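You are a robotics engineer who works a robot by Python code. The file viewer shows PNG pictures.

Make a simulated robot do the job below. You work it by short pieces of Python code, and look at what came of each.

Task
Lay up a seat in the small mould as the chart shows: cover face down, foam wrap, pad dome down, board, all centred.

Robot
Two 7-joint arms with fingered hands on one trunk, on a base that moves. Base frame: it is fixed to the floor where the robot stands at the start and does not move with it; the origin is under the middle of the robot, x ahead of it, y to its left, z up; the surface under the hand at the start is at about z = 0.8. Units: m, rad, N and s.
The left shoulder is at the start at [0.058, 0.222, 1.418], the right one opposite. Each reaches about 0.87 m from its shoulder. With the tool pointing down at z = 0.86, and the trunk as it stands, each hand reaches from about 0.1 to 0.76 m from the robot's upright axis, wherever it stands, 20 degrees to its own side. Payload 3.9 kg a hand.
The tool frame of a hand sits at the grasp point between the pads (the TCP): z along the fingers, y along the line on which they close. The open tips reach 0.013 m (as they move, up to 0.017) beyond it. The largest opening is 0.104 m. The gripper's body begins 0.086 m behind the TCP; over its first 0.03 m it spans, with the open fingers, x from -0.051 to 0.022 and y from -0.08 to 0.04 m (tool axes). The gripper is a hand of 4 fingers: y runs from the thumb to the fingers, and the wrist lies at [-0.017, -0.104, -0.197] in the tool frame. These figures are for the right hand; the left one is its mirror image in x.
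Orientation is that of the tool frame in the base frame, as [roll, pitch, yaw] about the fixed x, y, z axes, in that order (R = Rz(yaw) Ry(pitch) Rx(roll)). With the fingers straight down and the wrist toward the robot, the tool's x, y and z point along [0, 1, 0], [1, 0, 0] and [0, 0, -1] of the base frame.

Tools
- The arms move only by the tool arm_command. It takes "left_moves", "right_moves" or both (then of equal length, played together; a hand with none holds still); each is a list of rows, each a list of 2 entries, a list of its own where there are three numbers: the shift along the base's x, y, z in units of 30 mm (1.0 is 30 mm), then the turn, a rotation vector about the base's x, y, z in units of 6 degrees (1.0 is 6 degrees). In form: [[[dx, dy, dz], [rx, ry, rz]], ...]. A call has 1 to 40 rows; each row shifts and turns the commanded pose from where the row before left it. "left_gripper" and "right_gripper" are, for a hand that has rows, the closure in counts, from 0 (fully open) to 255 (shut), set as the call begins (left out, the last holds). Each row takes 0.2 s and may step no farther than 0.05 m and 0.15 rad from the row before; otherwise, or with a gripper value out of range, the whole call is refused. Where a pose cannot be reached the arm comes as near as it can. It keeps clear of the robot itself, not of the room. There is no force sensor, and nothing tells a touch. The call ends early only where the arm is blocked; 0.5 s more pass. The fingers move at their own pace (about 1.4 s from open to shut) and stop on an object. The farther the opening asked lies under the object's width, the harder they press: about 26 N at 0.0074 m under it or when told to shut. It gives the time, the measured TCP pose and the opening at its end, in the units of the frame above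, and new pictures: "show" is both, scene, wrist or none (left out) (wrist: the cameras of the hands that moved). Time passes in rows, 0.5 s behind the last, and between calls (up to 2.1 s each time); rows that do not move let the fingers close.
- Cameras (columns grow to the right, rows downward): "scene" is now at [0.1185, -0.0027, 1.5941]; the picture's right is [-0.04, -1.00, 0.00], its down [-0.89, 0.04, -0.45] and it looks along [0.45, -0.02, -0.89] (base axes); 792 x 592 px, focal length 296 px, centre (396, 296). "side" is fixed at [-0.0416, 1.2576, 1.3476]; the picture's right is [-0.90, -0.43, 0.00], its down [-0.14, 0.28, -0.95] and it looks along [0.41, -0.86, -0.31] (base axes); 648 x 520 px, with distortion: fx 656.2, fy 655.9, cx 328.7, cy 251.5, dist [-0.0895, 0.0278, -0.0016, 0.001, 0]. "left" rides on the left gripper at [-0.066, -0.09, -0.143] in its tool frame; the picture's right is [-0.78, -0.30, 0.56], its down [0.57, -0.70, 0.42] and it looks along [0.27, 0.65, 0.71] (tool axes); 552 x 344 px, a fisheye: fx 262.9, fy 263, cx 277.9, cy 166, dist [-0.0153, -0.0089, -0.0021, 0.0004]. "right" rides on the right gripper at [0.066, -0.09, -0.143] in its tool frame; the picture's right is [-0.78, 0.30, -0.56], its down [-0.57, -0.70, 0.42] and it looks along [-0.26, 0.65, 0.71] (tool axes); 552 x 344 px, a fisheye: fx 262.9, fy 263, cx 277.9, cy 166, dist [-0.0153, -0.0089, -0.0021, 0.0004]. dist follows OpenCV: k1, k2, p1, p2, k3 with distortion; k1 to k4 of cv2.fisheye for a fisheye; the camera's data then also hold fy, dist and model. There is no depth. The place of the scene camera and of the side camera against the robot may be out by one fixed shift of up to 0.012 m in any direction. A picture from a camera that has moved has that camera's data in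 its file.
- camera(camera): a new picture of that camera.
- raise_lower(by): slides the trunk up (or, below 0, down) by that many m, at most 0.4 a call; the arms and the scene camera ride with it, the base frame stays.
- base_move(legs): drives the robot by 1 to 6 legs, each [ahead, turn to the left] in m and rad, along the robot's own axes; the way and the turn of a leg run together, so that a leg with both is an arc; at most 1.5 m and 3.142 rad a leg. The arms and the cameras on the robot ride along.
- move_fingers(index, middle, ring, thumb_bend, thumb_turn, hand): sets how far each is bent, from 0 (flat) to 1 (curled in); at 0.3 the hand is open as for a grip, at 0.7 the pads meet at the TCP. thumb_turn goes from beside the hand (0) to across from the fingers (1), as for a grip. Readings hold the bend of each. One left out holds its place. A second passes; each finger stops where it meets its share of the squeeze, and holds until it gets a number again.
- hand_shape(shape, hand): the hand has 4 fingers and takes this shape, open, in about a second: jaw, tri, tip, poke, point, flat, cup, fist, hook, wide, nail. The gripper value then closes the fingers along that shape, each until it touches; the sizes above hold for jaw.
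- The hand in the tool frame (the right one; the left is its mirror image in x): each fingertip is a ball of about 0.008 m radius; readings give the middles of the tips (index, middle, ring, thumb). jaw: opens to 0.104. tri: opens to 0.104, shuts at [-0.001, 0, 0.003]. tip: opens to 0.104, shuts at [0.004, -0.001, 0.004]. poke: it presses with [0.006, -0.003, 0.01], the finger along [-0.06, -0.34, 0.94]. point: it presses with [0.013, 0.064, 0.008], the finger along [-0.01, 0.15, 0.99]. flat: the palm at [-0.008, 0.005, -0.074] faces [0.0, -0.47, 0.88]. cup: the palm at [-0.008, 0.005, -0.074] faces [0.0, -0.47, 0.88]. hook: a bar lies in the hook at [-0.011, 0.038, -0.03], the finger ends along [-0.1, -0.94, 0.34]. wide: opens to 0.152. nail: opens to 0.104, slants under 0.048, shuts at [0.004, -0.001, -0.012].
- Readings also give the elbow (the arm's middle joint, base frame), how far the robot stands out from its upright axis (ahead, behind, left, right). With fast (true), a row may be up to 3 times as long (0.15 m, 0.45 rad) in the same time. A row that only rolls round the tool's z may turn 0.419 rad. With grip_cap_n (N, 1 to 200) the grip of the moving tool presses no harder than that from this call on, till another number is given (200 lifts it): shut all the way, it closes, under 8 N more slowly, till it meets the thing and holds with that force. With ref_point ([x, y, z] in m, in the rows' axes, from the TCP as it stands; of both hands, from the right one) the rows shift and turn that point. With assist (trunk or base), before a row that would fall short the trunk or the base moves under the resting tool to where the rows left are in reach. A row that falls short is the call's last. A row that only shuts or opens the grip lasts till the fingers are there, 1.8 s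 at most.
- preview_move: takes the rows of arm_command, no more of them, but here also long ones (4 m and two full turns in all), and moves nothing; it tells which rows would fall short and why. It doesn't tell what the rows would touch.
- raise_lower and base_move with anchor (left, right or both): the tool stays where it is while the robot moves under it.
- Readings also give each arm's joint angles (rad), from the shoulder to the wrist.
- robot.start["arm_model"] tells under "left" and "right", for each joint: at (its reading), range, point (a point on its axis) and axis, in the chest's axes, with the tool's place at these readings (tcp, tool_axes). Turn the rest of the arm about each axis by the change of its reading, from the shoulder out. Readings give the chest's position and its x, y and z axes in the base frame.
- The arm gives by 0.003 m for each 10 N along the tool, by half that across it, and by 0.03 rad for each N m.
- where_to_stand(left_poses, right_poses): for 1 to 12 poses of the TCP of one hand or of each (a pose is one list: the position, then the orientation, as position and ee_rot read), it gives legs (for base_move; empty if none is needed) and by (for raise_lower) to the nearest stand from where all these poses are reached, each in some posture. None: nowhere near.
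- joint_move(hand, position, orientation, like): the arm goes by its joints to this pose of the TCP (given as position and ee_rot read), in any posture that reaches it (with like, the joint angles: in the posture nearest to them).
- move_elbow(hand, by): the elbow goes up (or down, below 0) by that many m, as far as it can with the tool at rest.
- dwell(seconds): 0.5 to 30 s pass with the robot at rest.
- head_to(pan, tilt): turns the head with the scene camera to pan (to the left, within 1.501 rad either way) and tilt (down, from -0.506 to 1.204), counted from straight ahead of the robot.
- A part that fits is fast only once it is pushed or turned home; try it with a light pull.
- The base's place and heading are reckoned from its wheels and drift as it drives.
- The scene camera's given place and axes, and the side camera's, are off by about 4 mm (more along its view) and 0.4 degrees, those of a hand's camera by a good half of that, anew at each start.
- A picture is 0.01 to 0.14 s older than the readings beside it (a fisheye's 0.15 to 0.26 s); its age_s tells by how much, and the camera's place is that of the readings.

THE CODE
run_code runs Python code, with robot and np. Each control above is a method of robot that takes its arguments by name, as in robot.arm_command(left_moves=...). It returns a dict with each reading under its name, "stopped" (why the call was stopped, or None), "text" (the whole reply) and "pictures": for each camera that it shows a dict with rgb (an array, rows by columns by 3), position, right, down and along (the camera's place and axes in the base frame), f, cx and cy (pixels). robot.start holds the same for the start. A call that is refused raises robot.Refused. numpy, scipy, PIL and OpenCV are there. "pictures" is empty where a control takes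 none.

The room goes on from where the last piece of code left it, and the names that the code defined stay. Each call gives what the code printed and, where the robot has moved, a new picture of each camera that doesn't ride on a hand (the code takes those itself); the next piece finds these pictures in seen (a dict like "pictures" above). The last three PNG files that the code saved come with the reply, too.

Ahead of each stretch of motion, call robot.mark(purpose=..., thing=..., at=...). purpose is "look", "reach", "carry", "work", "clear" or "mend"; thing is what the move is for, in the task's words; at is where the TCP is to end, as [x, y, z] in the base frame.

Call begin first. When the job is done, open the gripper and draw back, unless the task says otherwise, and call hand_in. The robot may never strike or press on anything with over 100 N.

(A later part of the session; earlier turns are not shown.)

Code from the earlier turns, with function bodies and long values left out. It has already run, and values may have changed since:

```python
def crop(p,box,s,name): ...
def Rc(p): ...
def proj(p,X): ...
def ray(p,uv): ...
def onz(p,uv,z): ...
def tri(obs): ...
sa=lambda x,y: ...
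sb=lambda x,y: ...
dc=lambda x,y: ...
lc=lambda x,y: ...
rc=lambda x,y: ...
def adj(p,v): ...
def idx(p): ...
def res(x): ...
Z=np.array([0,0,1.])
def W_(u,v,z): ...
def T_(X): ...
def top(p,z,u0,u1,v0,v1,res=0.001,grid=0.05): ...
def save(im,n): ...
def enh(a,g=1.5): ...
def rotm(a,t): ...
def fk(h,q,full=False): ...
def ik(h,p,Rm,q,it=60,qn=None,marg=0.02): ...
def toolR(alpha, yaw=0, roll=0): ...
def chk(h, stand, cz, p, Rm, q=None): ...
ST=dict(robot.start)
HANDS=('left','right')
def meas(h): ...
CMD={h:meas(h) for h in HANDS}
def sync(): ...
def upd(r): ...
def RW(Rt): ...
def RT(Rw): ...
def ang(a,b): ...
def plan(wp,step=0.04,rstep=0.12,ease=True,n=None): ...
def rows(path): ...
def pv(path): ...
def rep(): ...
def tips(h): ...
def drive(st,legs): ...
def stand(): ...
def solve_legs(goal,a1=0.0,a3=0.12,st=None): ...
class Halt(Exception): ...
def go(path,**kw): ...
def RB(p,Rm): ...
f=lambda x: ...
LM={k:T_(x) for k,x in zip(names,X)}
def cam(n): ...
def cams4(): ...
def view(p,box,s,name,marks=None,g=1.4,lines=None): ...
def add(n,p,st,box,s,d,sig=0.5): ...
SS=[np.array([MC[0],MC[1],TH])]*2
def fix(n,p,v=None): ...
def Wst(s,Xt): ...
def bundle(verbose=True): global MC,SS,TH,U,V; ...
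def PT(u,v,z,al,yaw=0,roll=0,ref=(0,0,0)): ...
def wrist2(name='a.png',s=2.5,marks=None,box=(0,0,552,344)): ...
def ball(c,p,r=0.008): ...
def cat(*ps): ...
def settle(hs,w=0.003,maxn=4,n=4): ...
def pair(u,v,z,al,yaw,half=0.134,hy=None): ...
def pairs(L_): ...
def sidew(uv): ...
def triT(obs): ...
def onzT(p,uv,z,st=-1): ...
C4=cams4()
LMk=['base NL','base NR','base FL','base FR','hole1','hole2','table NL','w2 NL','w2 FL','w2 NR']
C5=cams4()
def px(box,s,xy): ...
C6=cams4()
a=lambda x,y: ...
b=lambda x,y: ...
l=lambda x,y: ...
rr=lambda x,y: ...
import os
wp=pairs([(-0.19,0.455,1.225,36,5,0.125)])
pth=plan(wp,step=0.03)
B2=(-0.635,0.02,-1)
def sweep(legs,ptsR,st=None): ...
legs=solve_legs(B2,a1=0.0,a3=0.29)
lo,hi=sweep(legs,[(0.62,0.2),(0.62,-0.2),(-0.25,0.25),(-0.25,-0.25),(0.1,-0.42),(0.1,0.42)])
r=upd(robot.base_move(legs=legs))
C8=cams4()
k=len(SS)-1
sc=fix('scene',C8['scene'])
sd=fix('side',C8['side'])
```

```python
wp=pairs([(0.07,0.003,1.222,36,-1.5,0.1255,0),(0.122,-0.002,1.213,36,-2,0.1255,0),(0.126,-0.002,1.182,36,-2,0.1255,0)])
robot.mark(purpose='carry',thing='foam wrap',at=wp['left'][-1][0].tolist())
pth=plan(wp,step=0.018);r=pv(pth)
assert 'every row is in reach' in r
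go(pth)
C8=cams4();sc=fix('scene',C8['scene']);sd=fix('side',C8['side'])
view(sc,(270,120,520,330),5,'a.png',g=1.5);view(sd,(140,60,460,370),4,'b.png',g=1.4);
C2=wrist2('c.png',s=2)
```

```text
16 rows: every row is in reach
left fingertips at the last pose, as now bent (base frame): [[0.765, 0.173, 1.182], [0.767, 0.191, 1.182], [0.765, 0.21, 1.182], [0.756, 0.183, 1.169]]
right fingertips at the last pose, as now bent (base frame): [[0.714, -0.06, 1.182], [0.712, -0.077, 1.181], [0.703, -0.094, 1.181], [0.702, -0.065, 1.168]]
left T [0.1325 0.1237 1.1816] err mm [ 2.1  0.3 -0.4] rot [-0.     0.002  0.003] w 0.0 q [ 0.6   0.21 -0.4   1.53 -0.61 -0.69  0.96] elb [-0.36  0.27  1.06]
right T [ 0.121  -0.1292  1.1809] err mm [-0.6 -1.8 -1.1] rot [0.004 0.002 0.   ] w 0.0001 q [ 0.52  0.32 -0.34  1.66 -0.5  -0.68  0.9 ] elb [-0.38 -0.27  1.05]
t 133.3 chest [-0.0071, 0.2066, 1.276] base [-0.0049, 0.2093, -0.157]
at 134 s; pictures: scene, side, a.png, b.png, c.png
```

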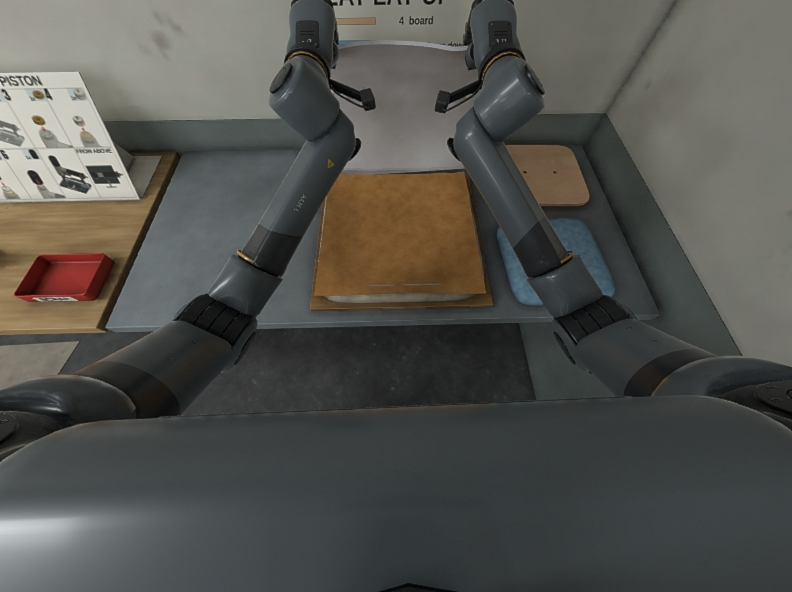

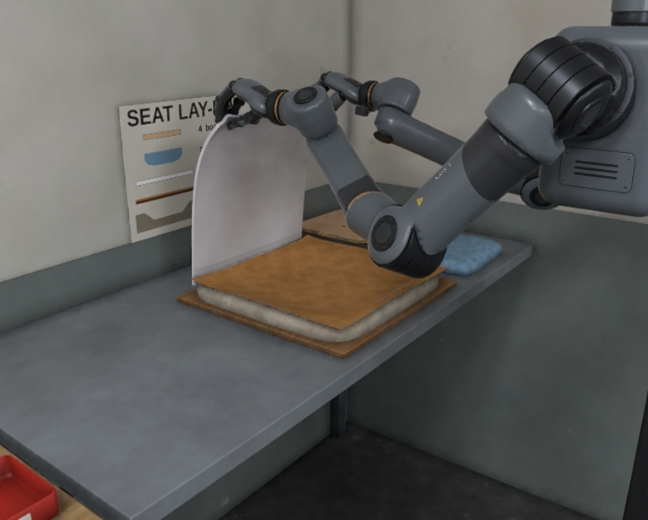

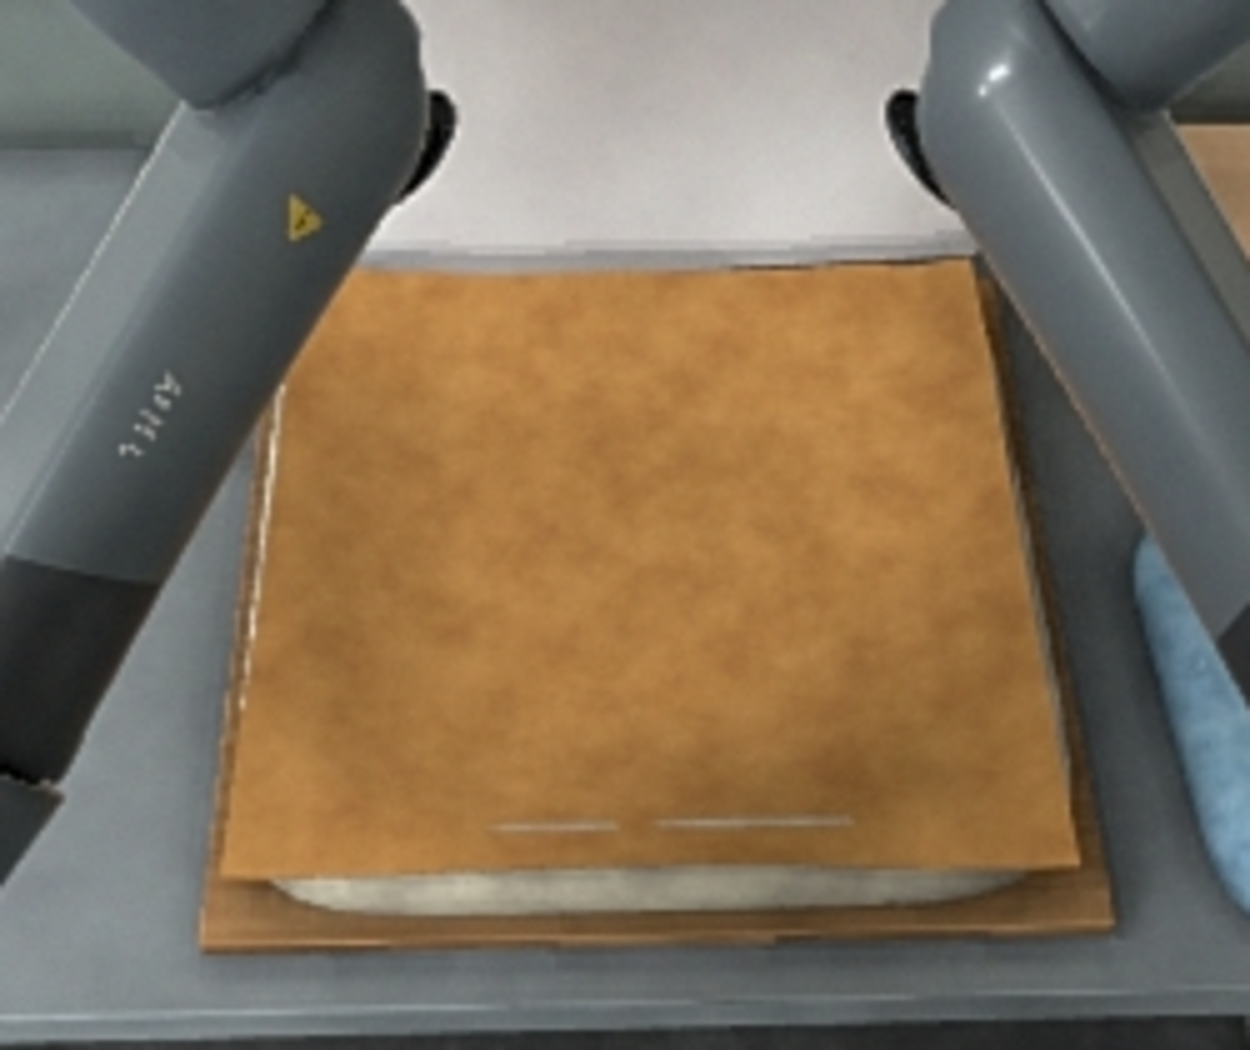

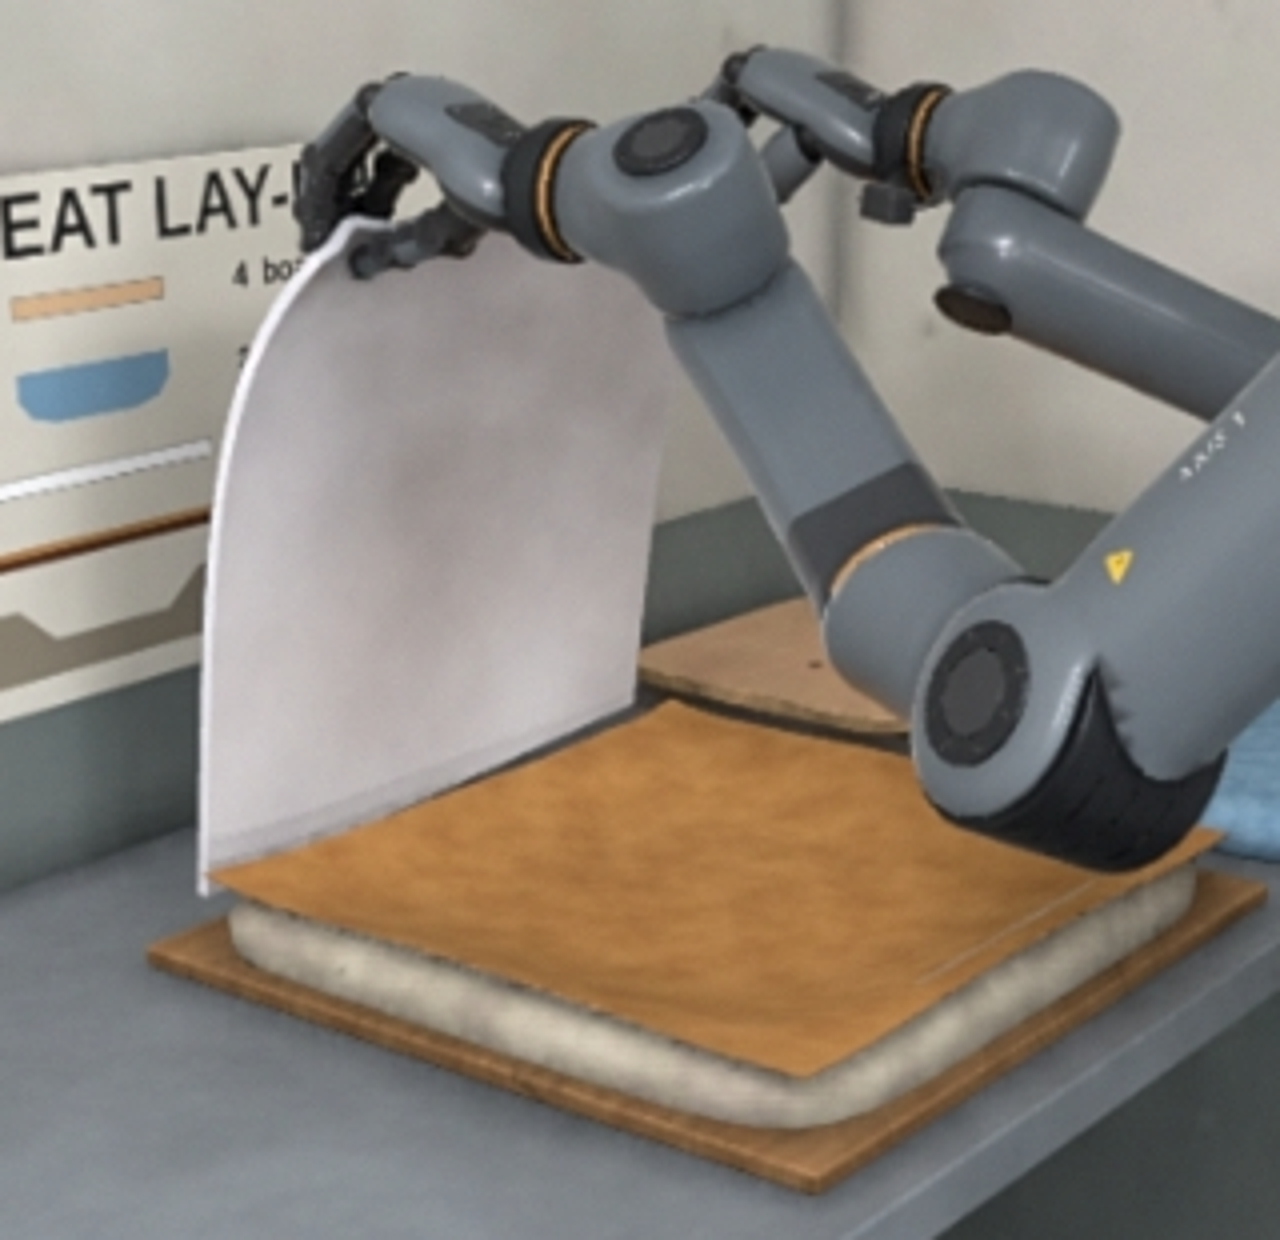

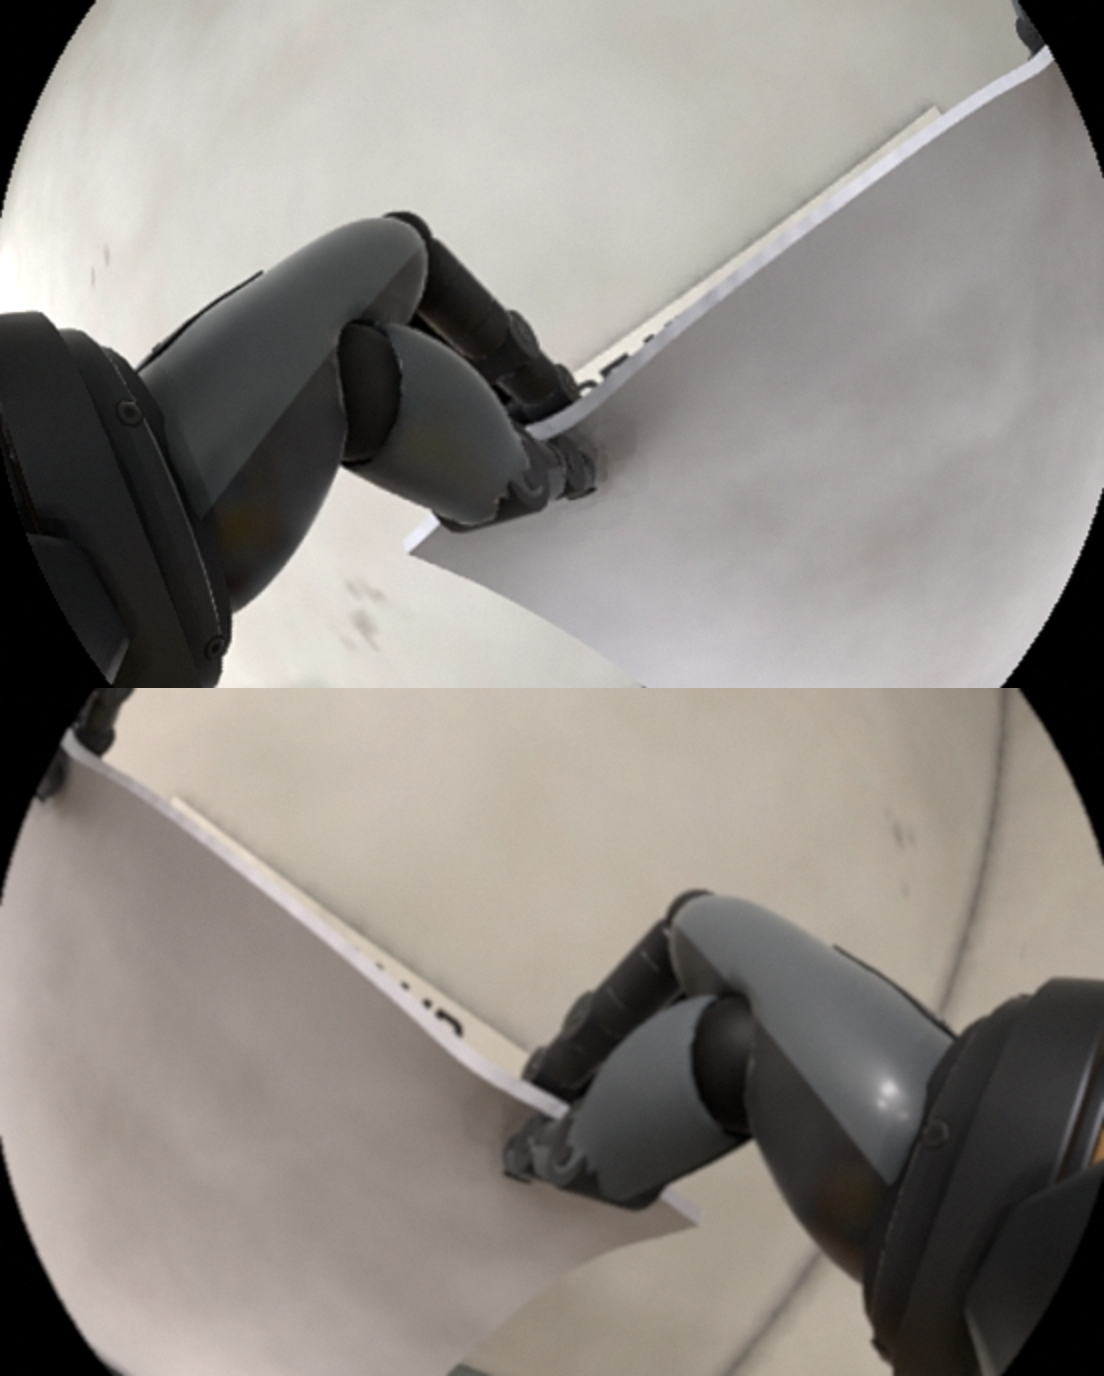

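```python
wp=pairs([(0.062,-0.002,1.147,40,-1.5,0.1255,0),(-0.008,-0.002,1.098,44,-1,0.1255,0),(-0.065,-0.002,1.035,44,-0.5,0.1255,0)])
robot.mark(purpose='carry',thing='foam wrap',at=wp['left'][-1][0].tolist())
pth=plan(wp,step=0.02);r=pv(pth)
assert 'every row is in reach' in r
go(pth)
C8=cams4();sc=fix('scene',C8['scene']);sd=fix('side',C8['side'])
view(sc,(270,120,520,330),4,'a.png',g=1.5);view(sd,(140,120,460,370),4,'b.png',g=1.4);
os.remove('c.png')
```

```text
14 rows: every row is in reach
left fingertips at the last pose, as now bent (base frame): [[0.574, 0.207, 1.035], [0.575, 0.224, 1.035], [0.574, 0.243, 1.035], [0.563, 0.217, 1.023]]
right fingertips at the last pose, as now bent (base frame): [[0.529, -0.028, 1.034], [0.527, -0.045, 1.033], [0.518, -0.062, 1.034], [0.515, -0.032, 1.022]]
left T [-0.0633  0.1215  1.035 ] err mm [ 0.6 -2.   0. ] rot [ 0.003  0.004 -0.004] w 0.0 q [-0.07  0.27 -0.59  2.02 -0.89 -0.72  1.04] elb [-0.56  0.3   0.99]
right T [-0.0662 -0.1274  1.0348] err mm [-0.1  0.1 -0.2] rot [0.007 0.001 0.003] w 0.0001 q [-0.16  0.32 -0.48  2.1  -0.81 -0.65  1.01] elb [-0.58 -0.28  1.  ]
t 137.7 chest [-0.0069, 0.2069, 1.2756] base [-0.0049, 0.2093, -0.157]
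at 138 s; pictures: scene, side, a.png, b.png
```

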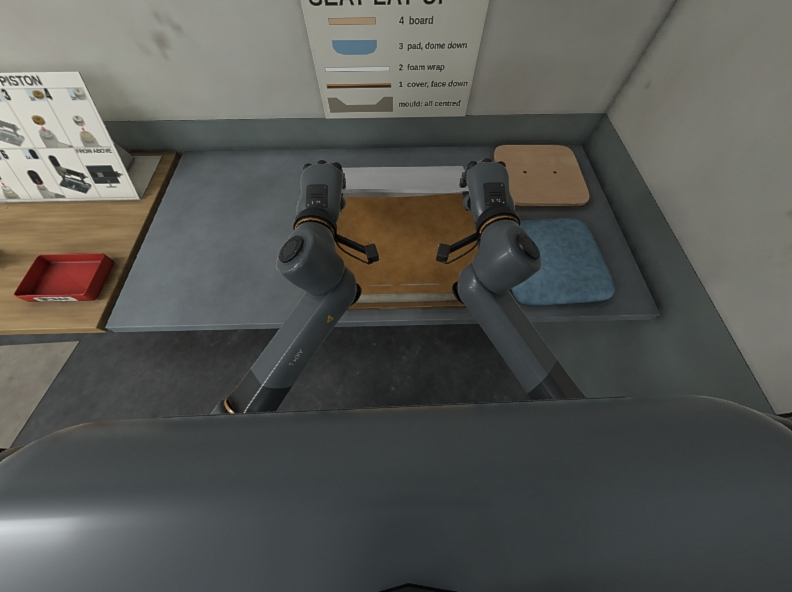

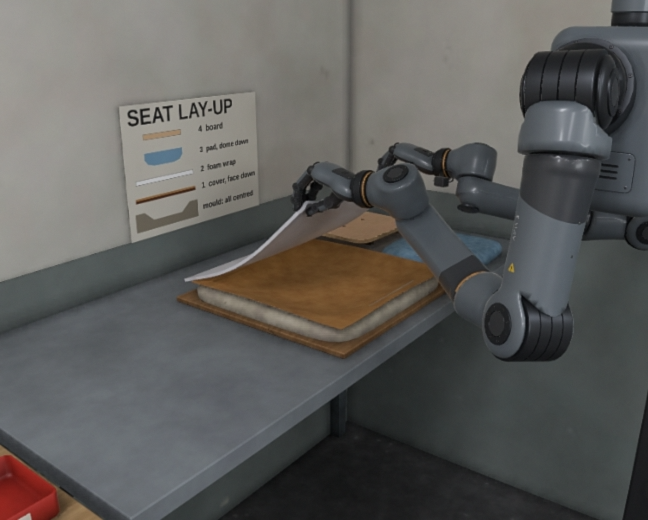

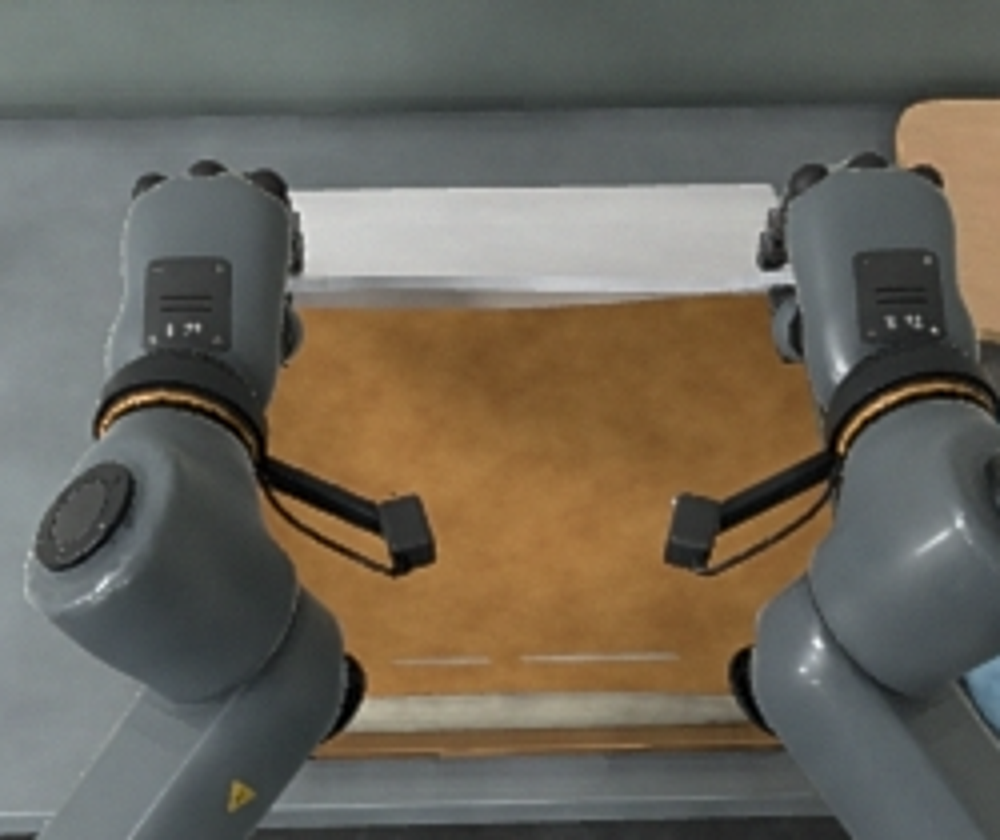

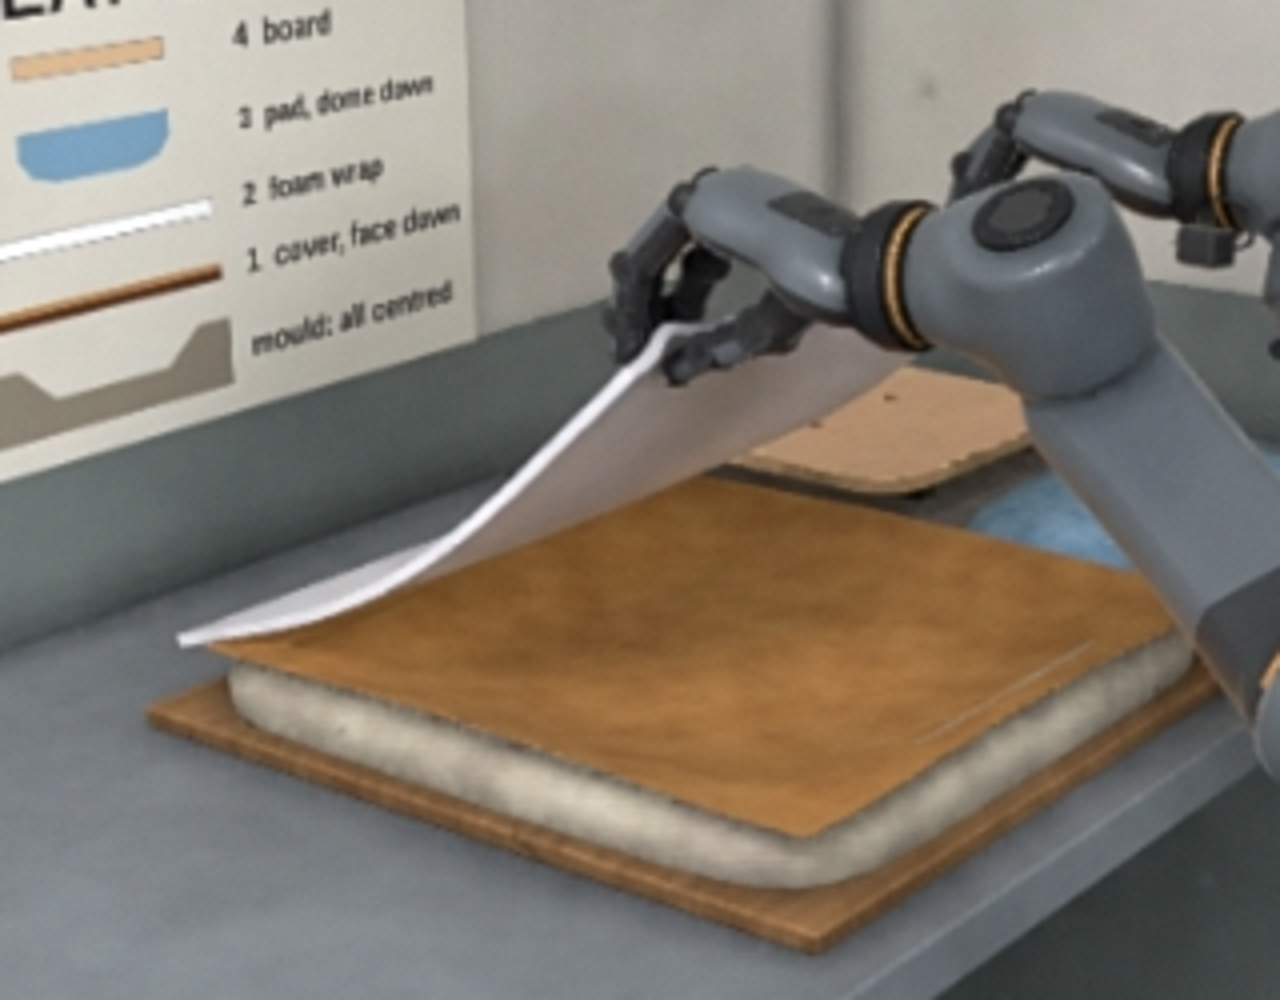

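```python
print(onzT(sd,px((140,120),4,(180,640)),0.851,0),onzT(sc,px((270,120),4,(768,185)),0.853),onzT(sc,px((270,120),4,(300,191)),0.853))
wp=pairs([(-0.105,-0.001,1.005,43,0,0.1255,0),(-0.142,-0.001,0.935,40,0,0.1255,0),(-0.157,-0.001,0.882,38,0,0.1255,0)])
robot.mark(purpose='carry',thing='foam wrap',at=wp['left'][-1][0].tolist())
pth=plan(wp,step=0.02);r=pv(pth)
assert 'every row is in reach' in r
go(pth)
C8=cams4();sc=fix('scene',C8['scene']);sd=fix('side',C8['side'])
tg=[(a_*0.188,b_*0.188,0.855) for a_ in(-1,0,1) for b_ in(-1,0,1) if a_ or b_]
view(sc,(270,140,520,330),5,'a.png',tg,g=1.3);view(sd,(160,190,480,390),5,'b.png',tg,g=1.3);
C2=wrist2('c.png',s=2)
```

```text
[0.1973 0.2112 0.851 ] [ 0.2086 -0.1886  0.853 ] [0.2113 0.1517 0.853 ]
11 rows: every row is in reach
left fingertips at the last pose, as now bent (base frame): [[0.482, 0.224, 0.881], [0.483, 0.241, 0.881], [0.483, 0.26, 0.882], [0.472, 0.233, 0.869]]
right fingertips at the last pose, as now bent (base frame): [[0.439, -0.011, 0.882], [0.437, -0.029, 0.881], [0.429, -0.046, 0.881], [0.427, -0.016, 0.868]]
left T [-0.1563  0.1239  0.8822] err mm [ 0.7 -0.6  0.2] rot [-0.004 -0.001 -0.002] w 0.0 q [-0.28  0.46 -0.69  1.72 -1.81 -0.7   2.12] elb [-0.63  0.35  1.01]
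right T [-0.1574 -0.1279  0.8807] err mm [-0.4 -1.4 -1.3] rot [-0.002 -0.001 -0.002] w 0.0001 q [-0.4   0.48 -0.53  1.77 -1.92 -0.61  2.25] elb [-0.65 -0.32  1.03]
t 140.3 chest [-0.0069, 0.207, 1.276] base [-0.0049, 0.2093, -0.157]
at 140 s; pictures: scene, side, a.png, b.png, c.png
```

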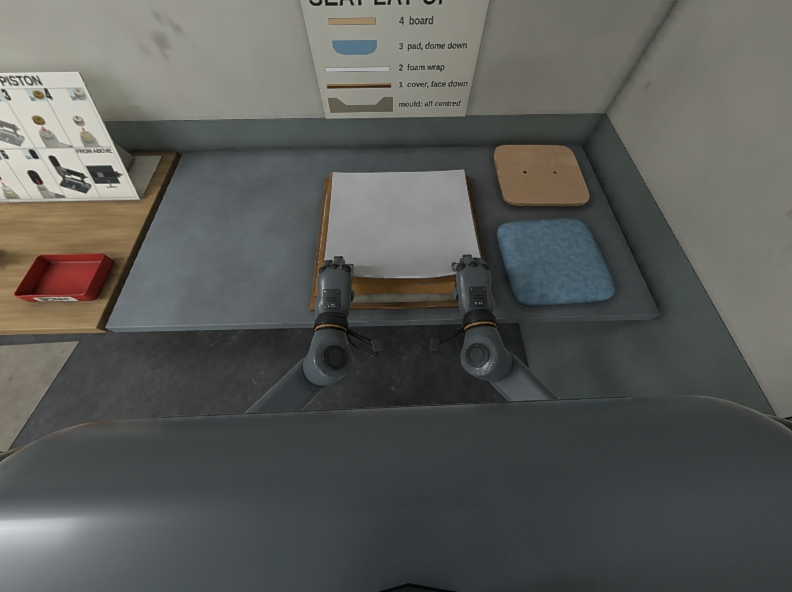

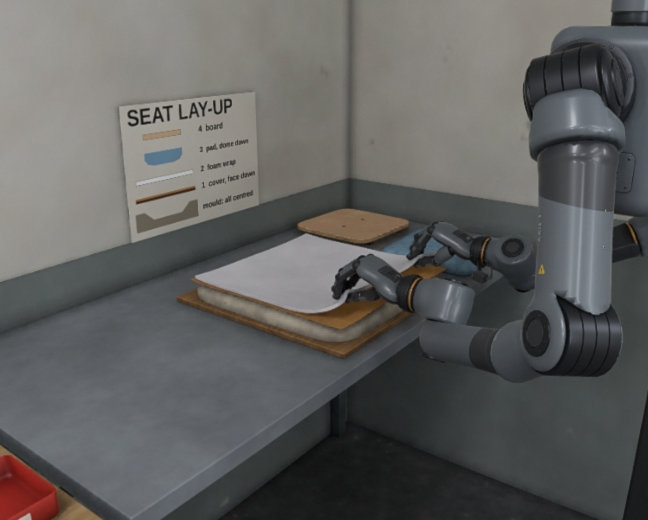

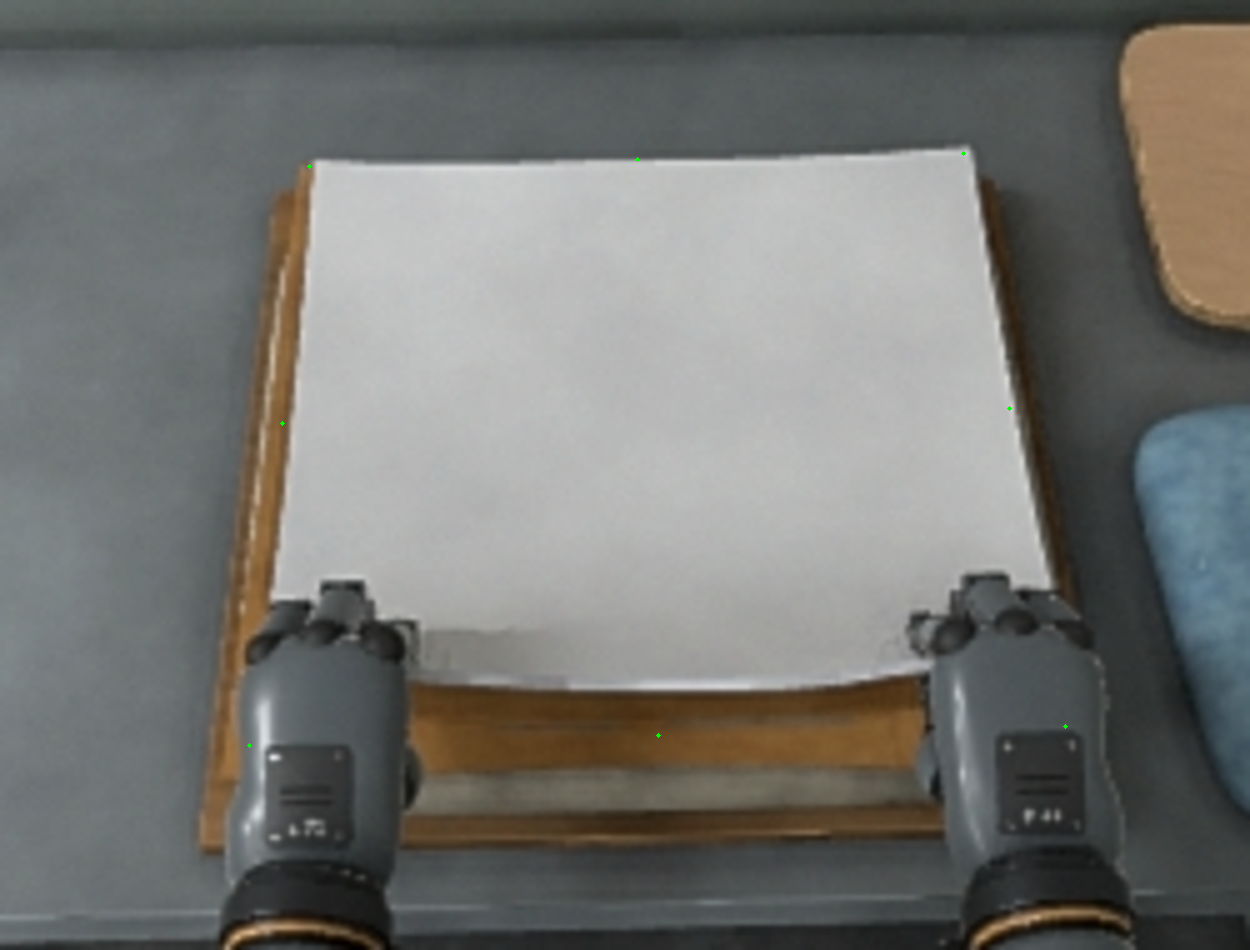

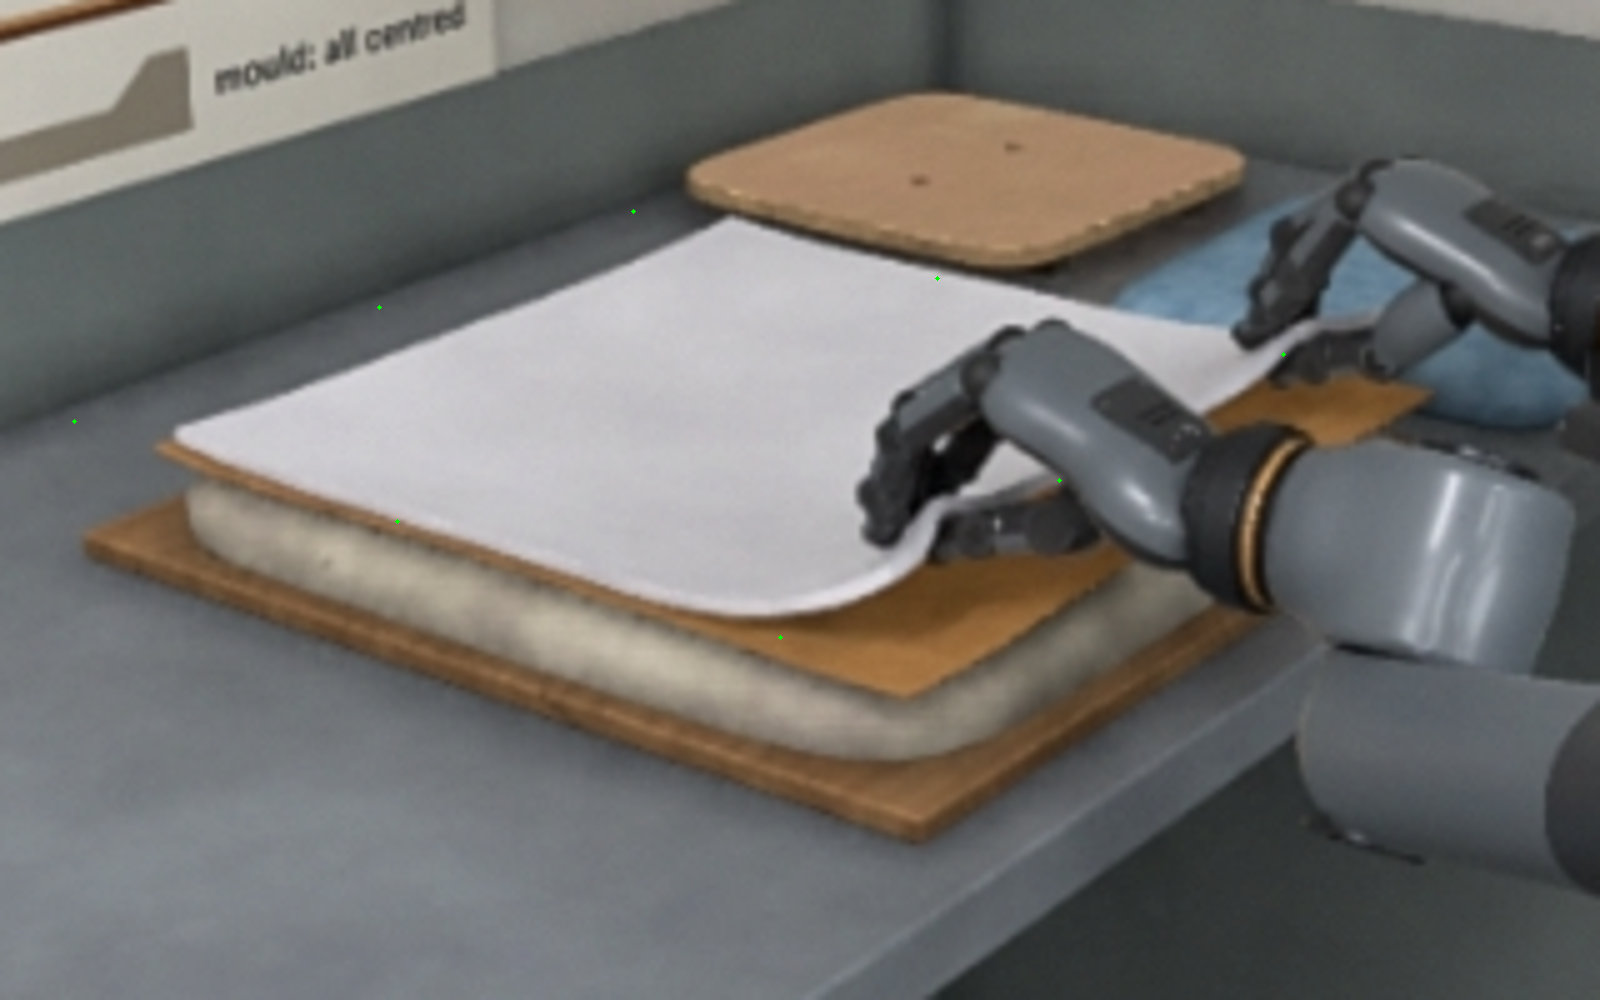

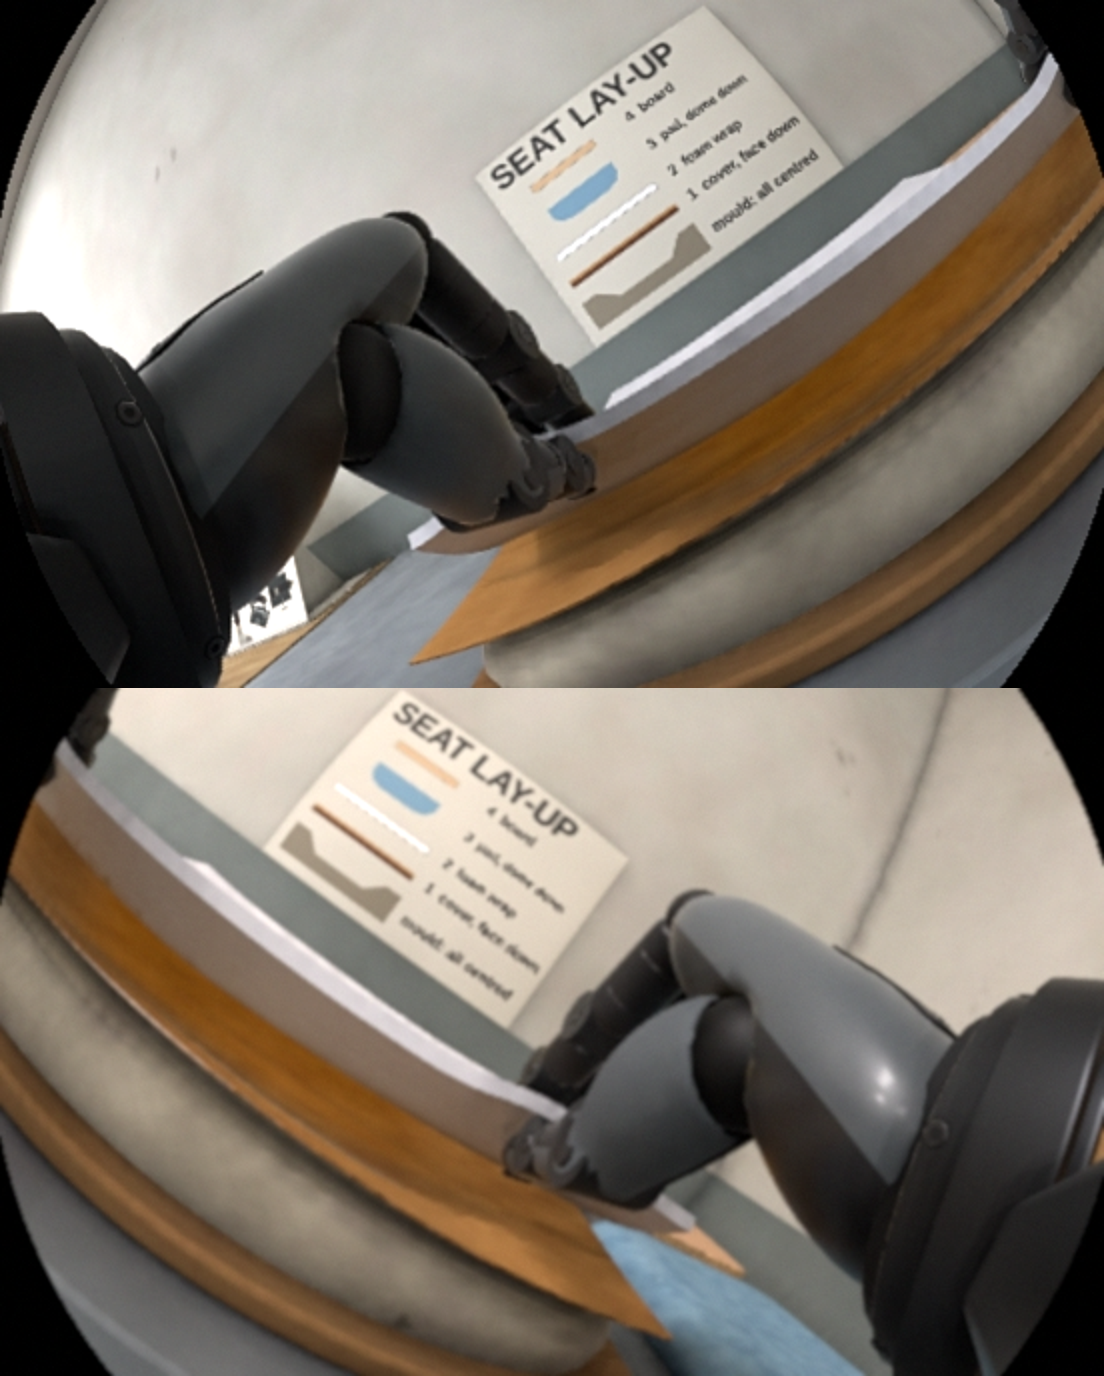

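```python
a=lambda x,y:(sc,px((270,140),5,(x,y)),-1);b=lambda x,y:(sd,px((160,190),5,(x,y)),0)
print(triT([a(313,160),b(176,428)])[0],triT([a(971,147),b(730,215)])[0])
wp=pairs([(-0.1595,0.002,0.879,38,0,0.1255,0)])
robot.mark(purpose='carry',thing='foam wrap',at=wp['left'][-1][0].tolist())
go(plan(wp,n=1))
wp=pairs([(-0.235,0.002,0.884,38,0,0.1255,0)])
robot.mark(purpose='clear',thing='foam wrap',at=wp['left'][-1][0].tolist())
go({h:[CMD[h]] for h in HANDS},left_gripper=205,right_gripper=205)
print(tips('left'),tips('right'))
assert min(ST[h+'_grip_width'] for h in HANDS)>0.011
go(plan(wp,step=0.015))
C8=cams4();sc=fix('scene',C8['scene']);sd=fix('side',C8['side'])
view(sc,(270,140,520,330),5,'a.png',tg,g=1.3);view(sd,(160,190,480,390),5,'b.png',g=1.3);
C2=wrist2('c.png',s=2)
```

```text
[0.1931 0.1861 0.8544] [ 0.1944 -0.193   0.8547]
left T [-0.1581  0.1255  0.878 ] err mm [ 1.4 -2.  -1. ] rot [-0.004 -0.    -0.007] w 0.0 q [-0.28  0.47 -0.69  1.72 -1.82 -0.7   2.14] elb [-0.63  0.35  1.02]
right T [-0.1601 -0.1253  0.8779] err mm [-0.6 -1.8 -1.1] rot [-0.003 -0.001 -0.005] w 0.0001 q [-0.4   0.48 -0.54  1.77 -1.93 -0.62  2.25] elb [-0.65 -0.32  1.02]
t 140.9 chest [-0.007, 0.2071, 1.276] base [-0.0049, 0.2093, -0.157]
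left T [-0.1574  0.1266  0.8789] err mm [ 2.1 -0.9 -0.1] rot [-0.003  0.003 -0.003] w 0.0223 q [-0.28  0.47 -0.69  1.72 -1.82 -0.7   2.13] elb [-0.63  0.35  1.02]
right T [-0.16   -0.1254  0.8778] err mm [-0.5 -1.9 -1.2] rot [-0.002 -0.001  0.   ] w 0.0222 q [-0.4   0.48 -0.54  1.77 -1.93 -0.62  2.25] elb [-0.65 -0.32  1.02]
t 142.1 chest [-0.007, 0.2069, 1.276] base [-0.0049, 0.2093, -0.157]
[[-0.1433  0.1192  0.8901]
 [-0.1438  0.1375  0.8904]
 [-0.1451  0.157   0.892 ]
 [-0.1663  0.1266  0.8623]] [[-0.1458 -0.1173  0.8899]
 [-0.1463 -0.1369  0.8897]
 [-0.1483 -0.1561  0.8912]
 [-0.1687 -0.126   0.8614]]
left T [-0.2359  0.1268  0.8822] err mm [-0.9 -0.7 -1.8] rot [-0.003  0.003 -0.003] w 0.0221 q [-0.45  0.58 -0.76  1.86 -1.89 -0.82  2.17] elb [-0.67  0.37  1.05]
right T [-0.2367 -0.1263  0.8831] err mm [-1.7 -2.8 -0.9] rot [-0.002 -0.001  0.   ] w 0.0222 q [-0.58  0.58 -0.59  1.9  -2.01 -0.73  2.3 ] elb [-0.7  -0.34  1.06]
t 144.0 chest [-0.0068, 0.2067, 1.2758] base [-0.0049, 0.2093, -0.157]
at 144 s; pictures: scene, side, a.png, b.png, c.png
```

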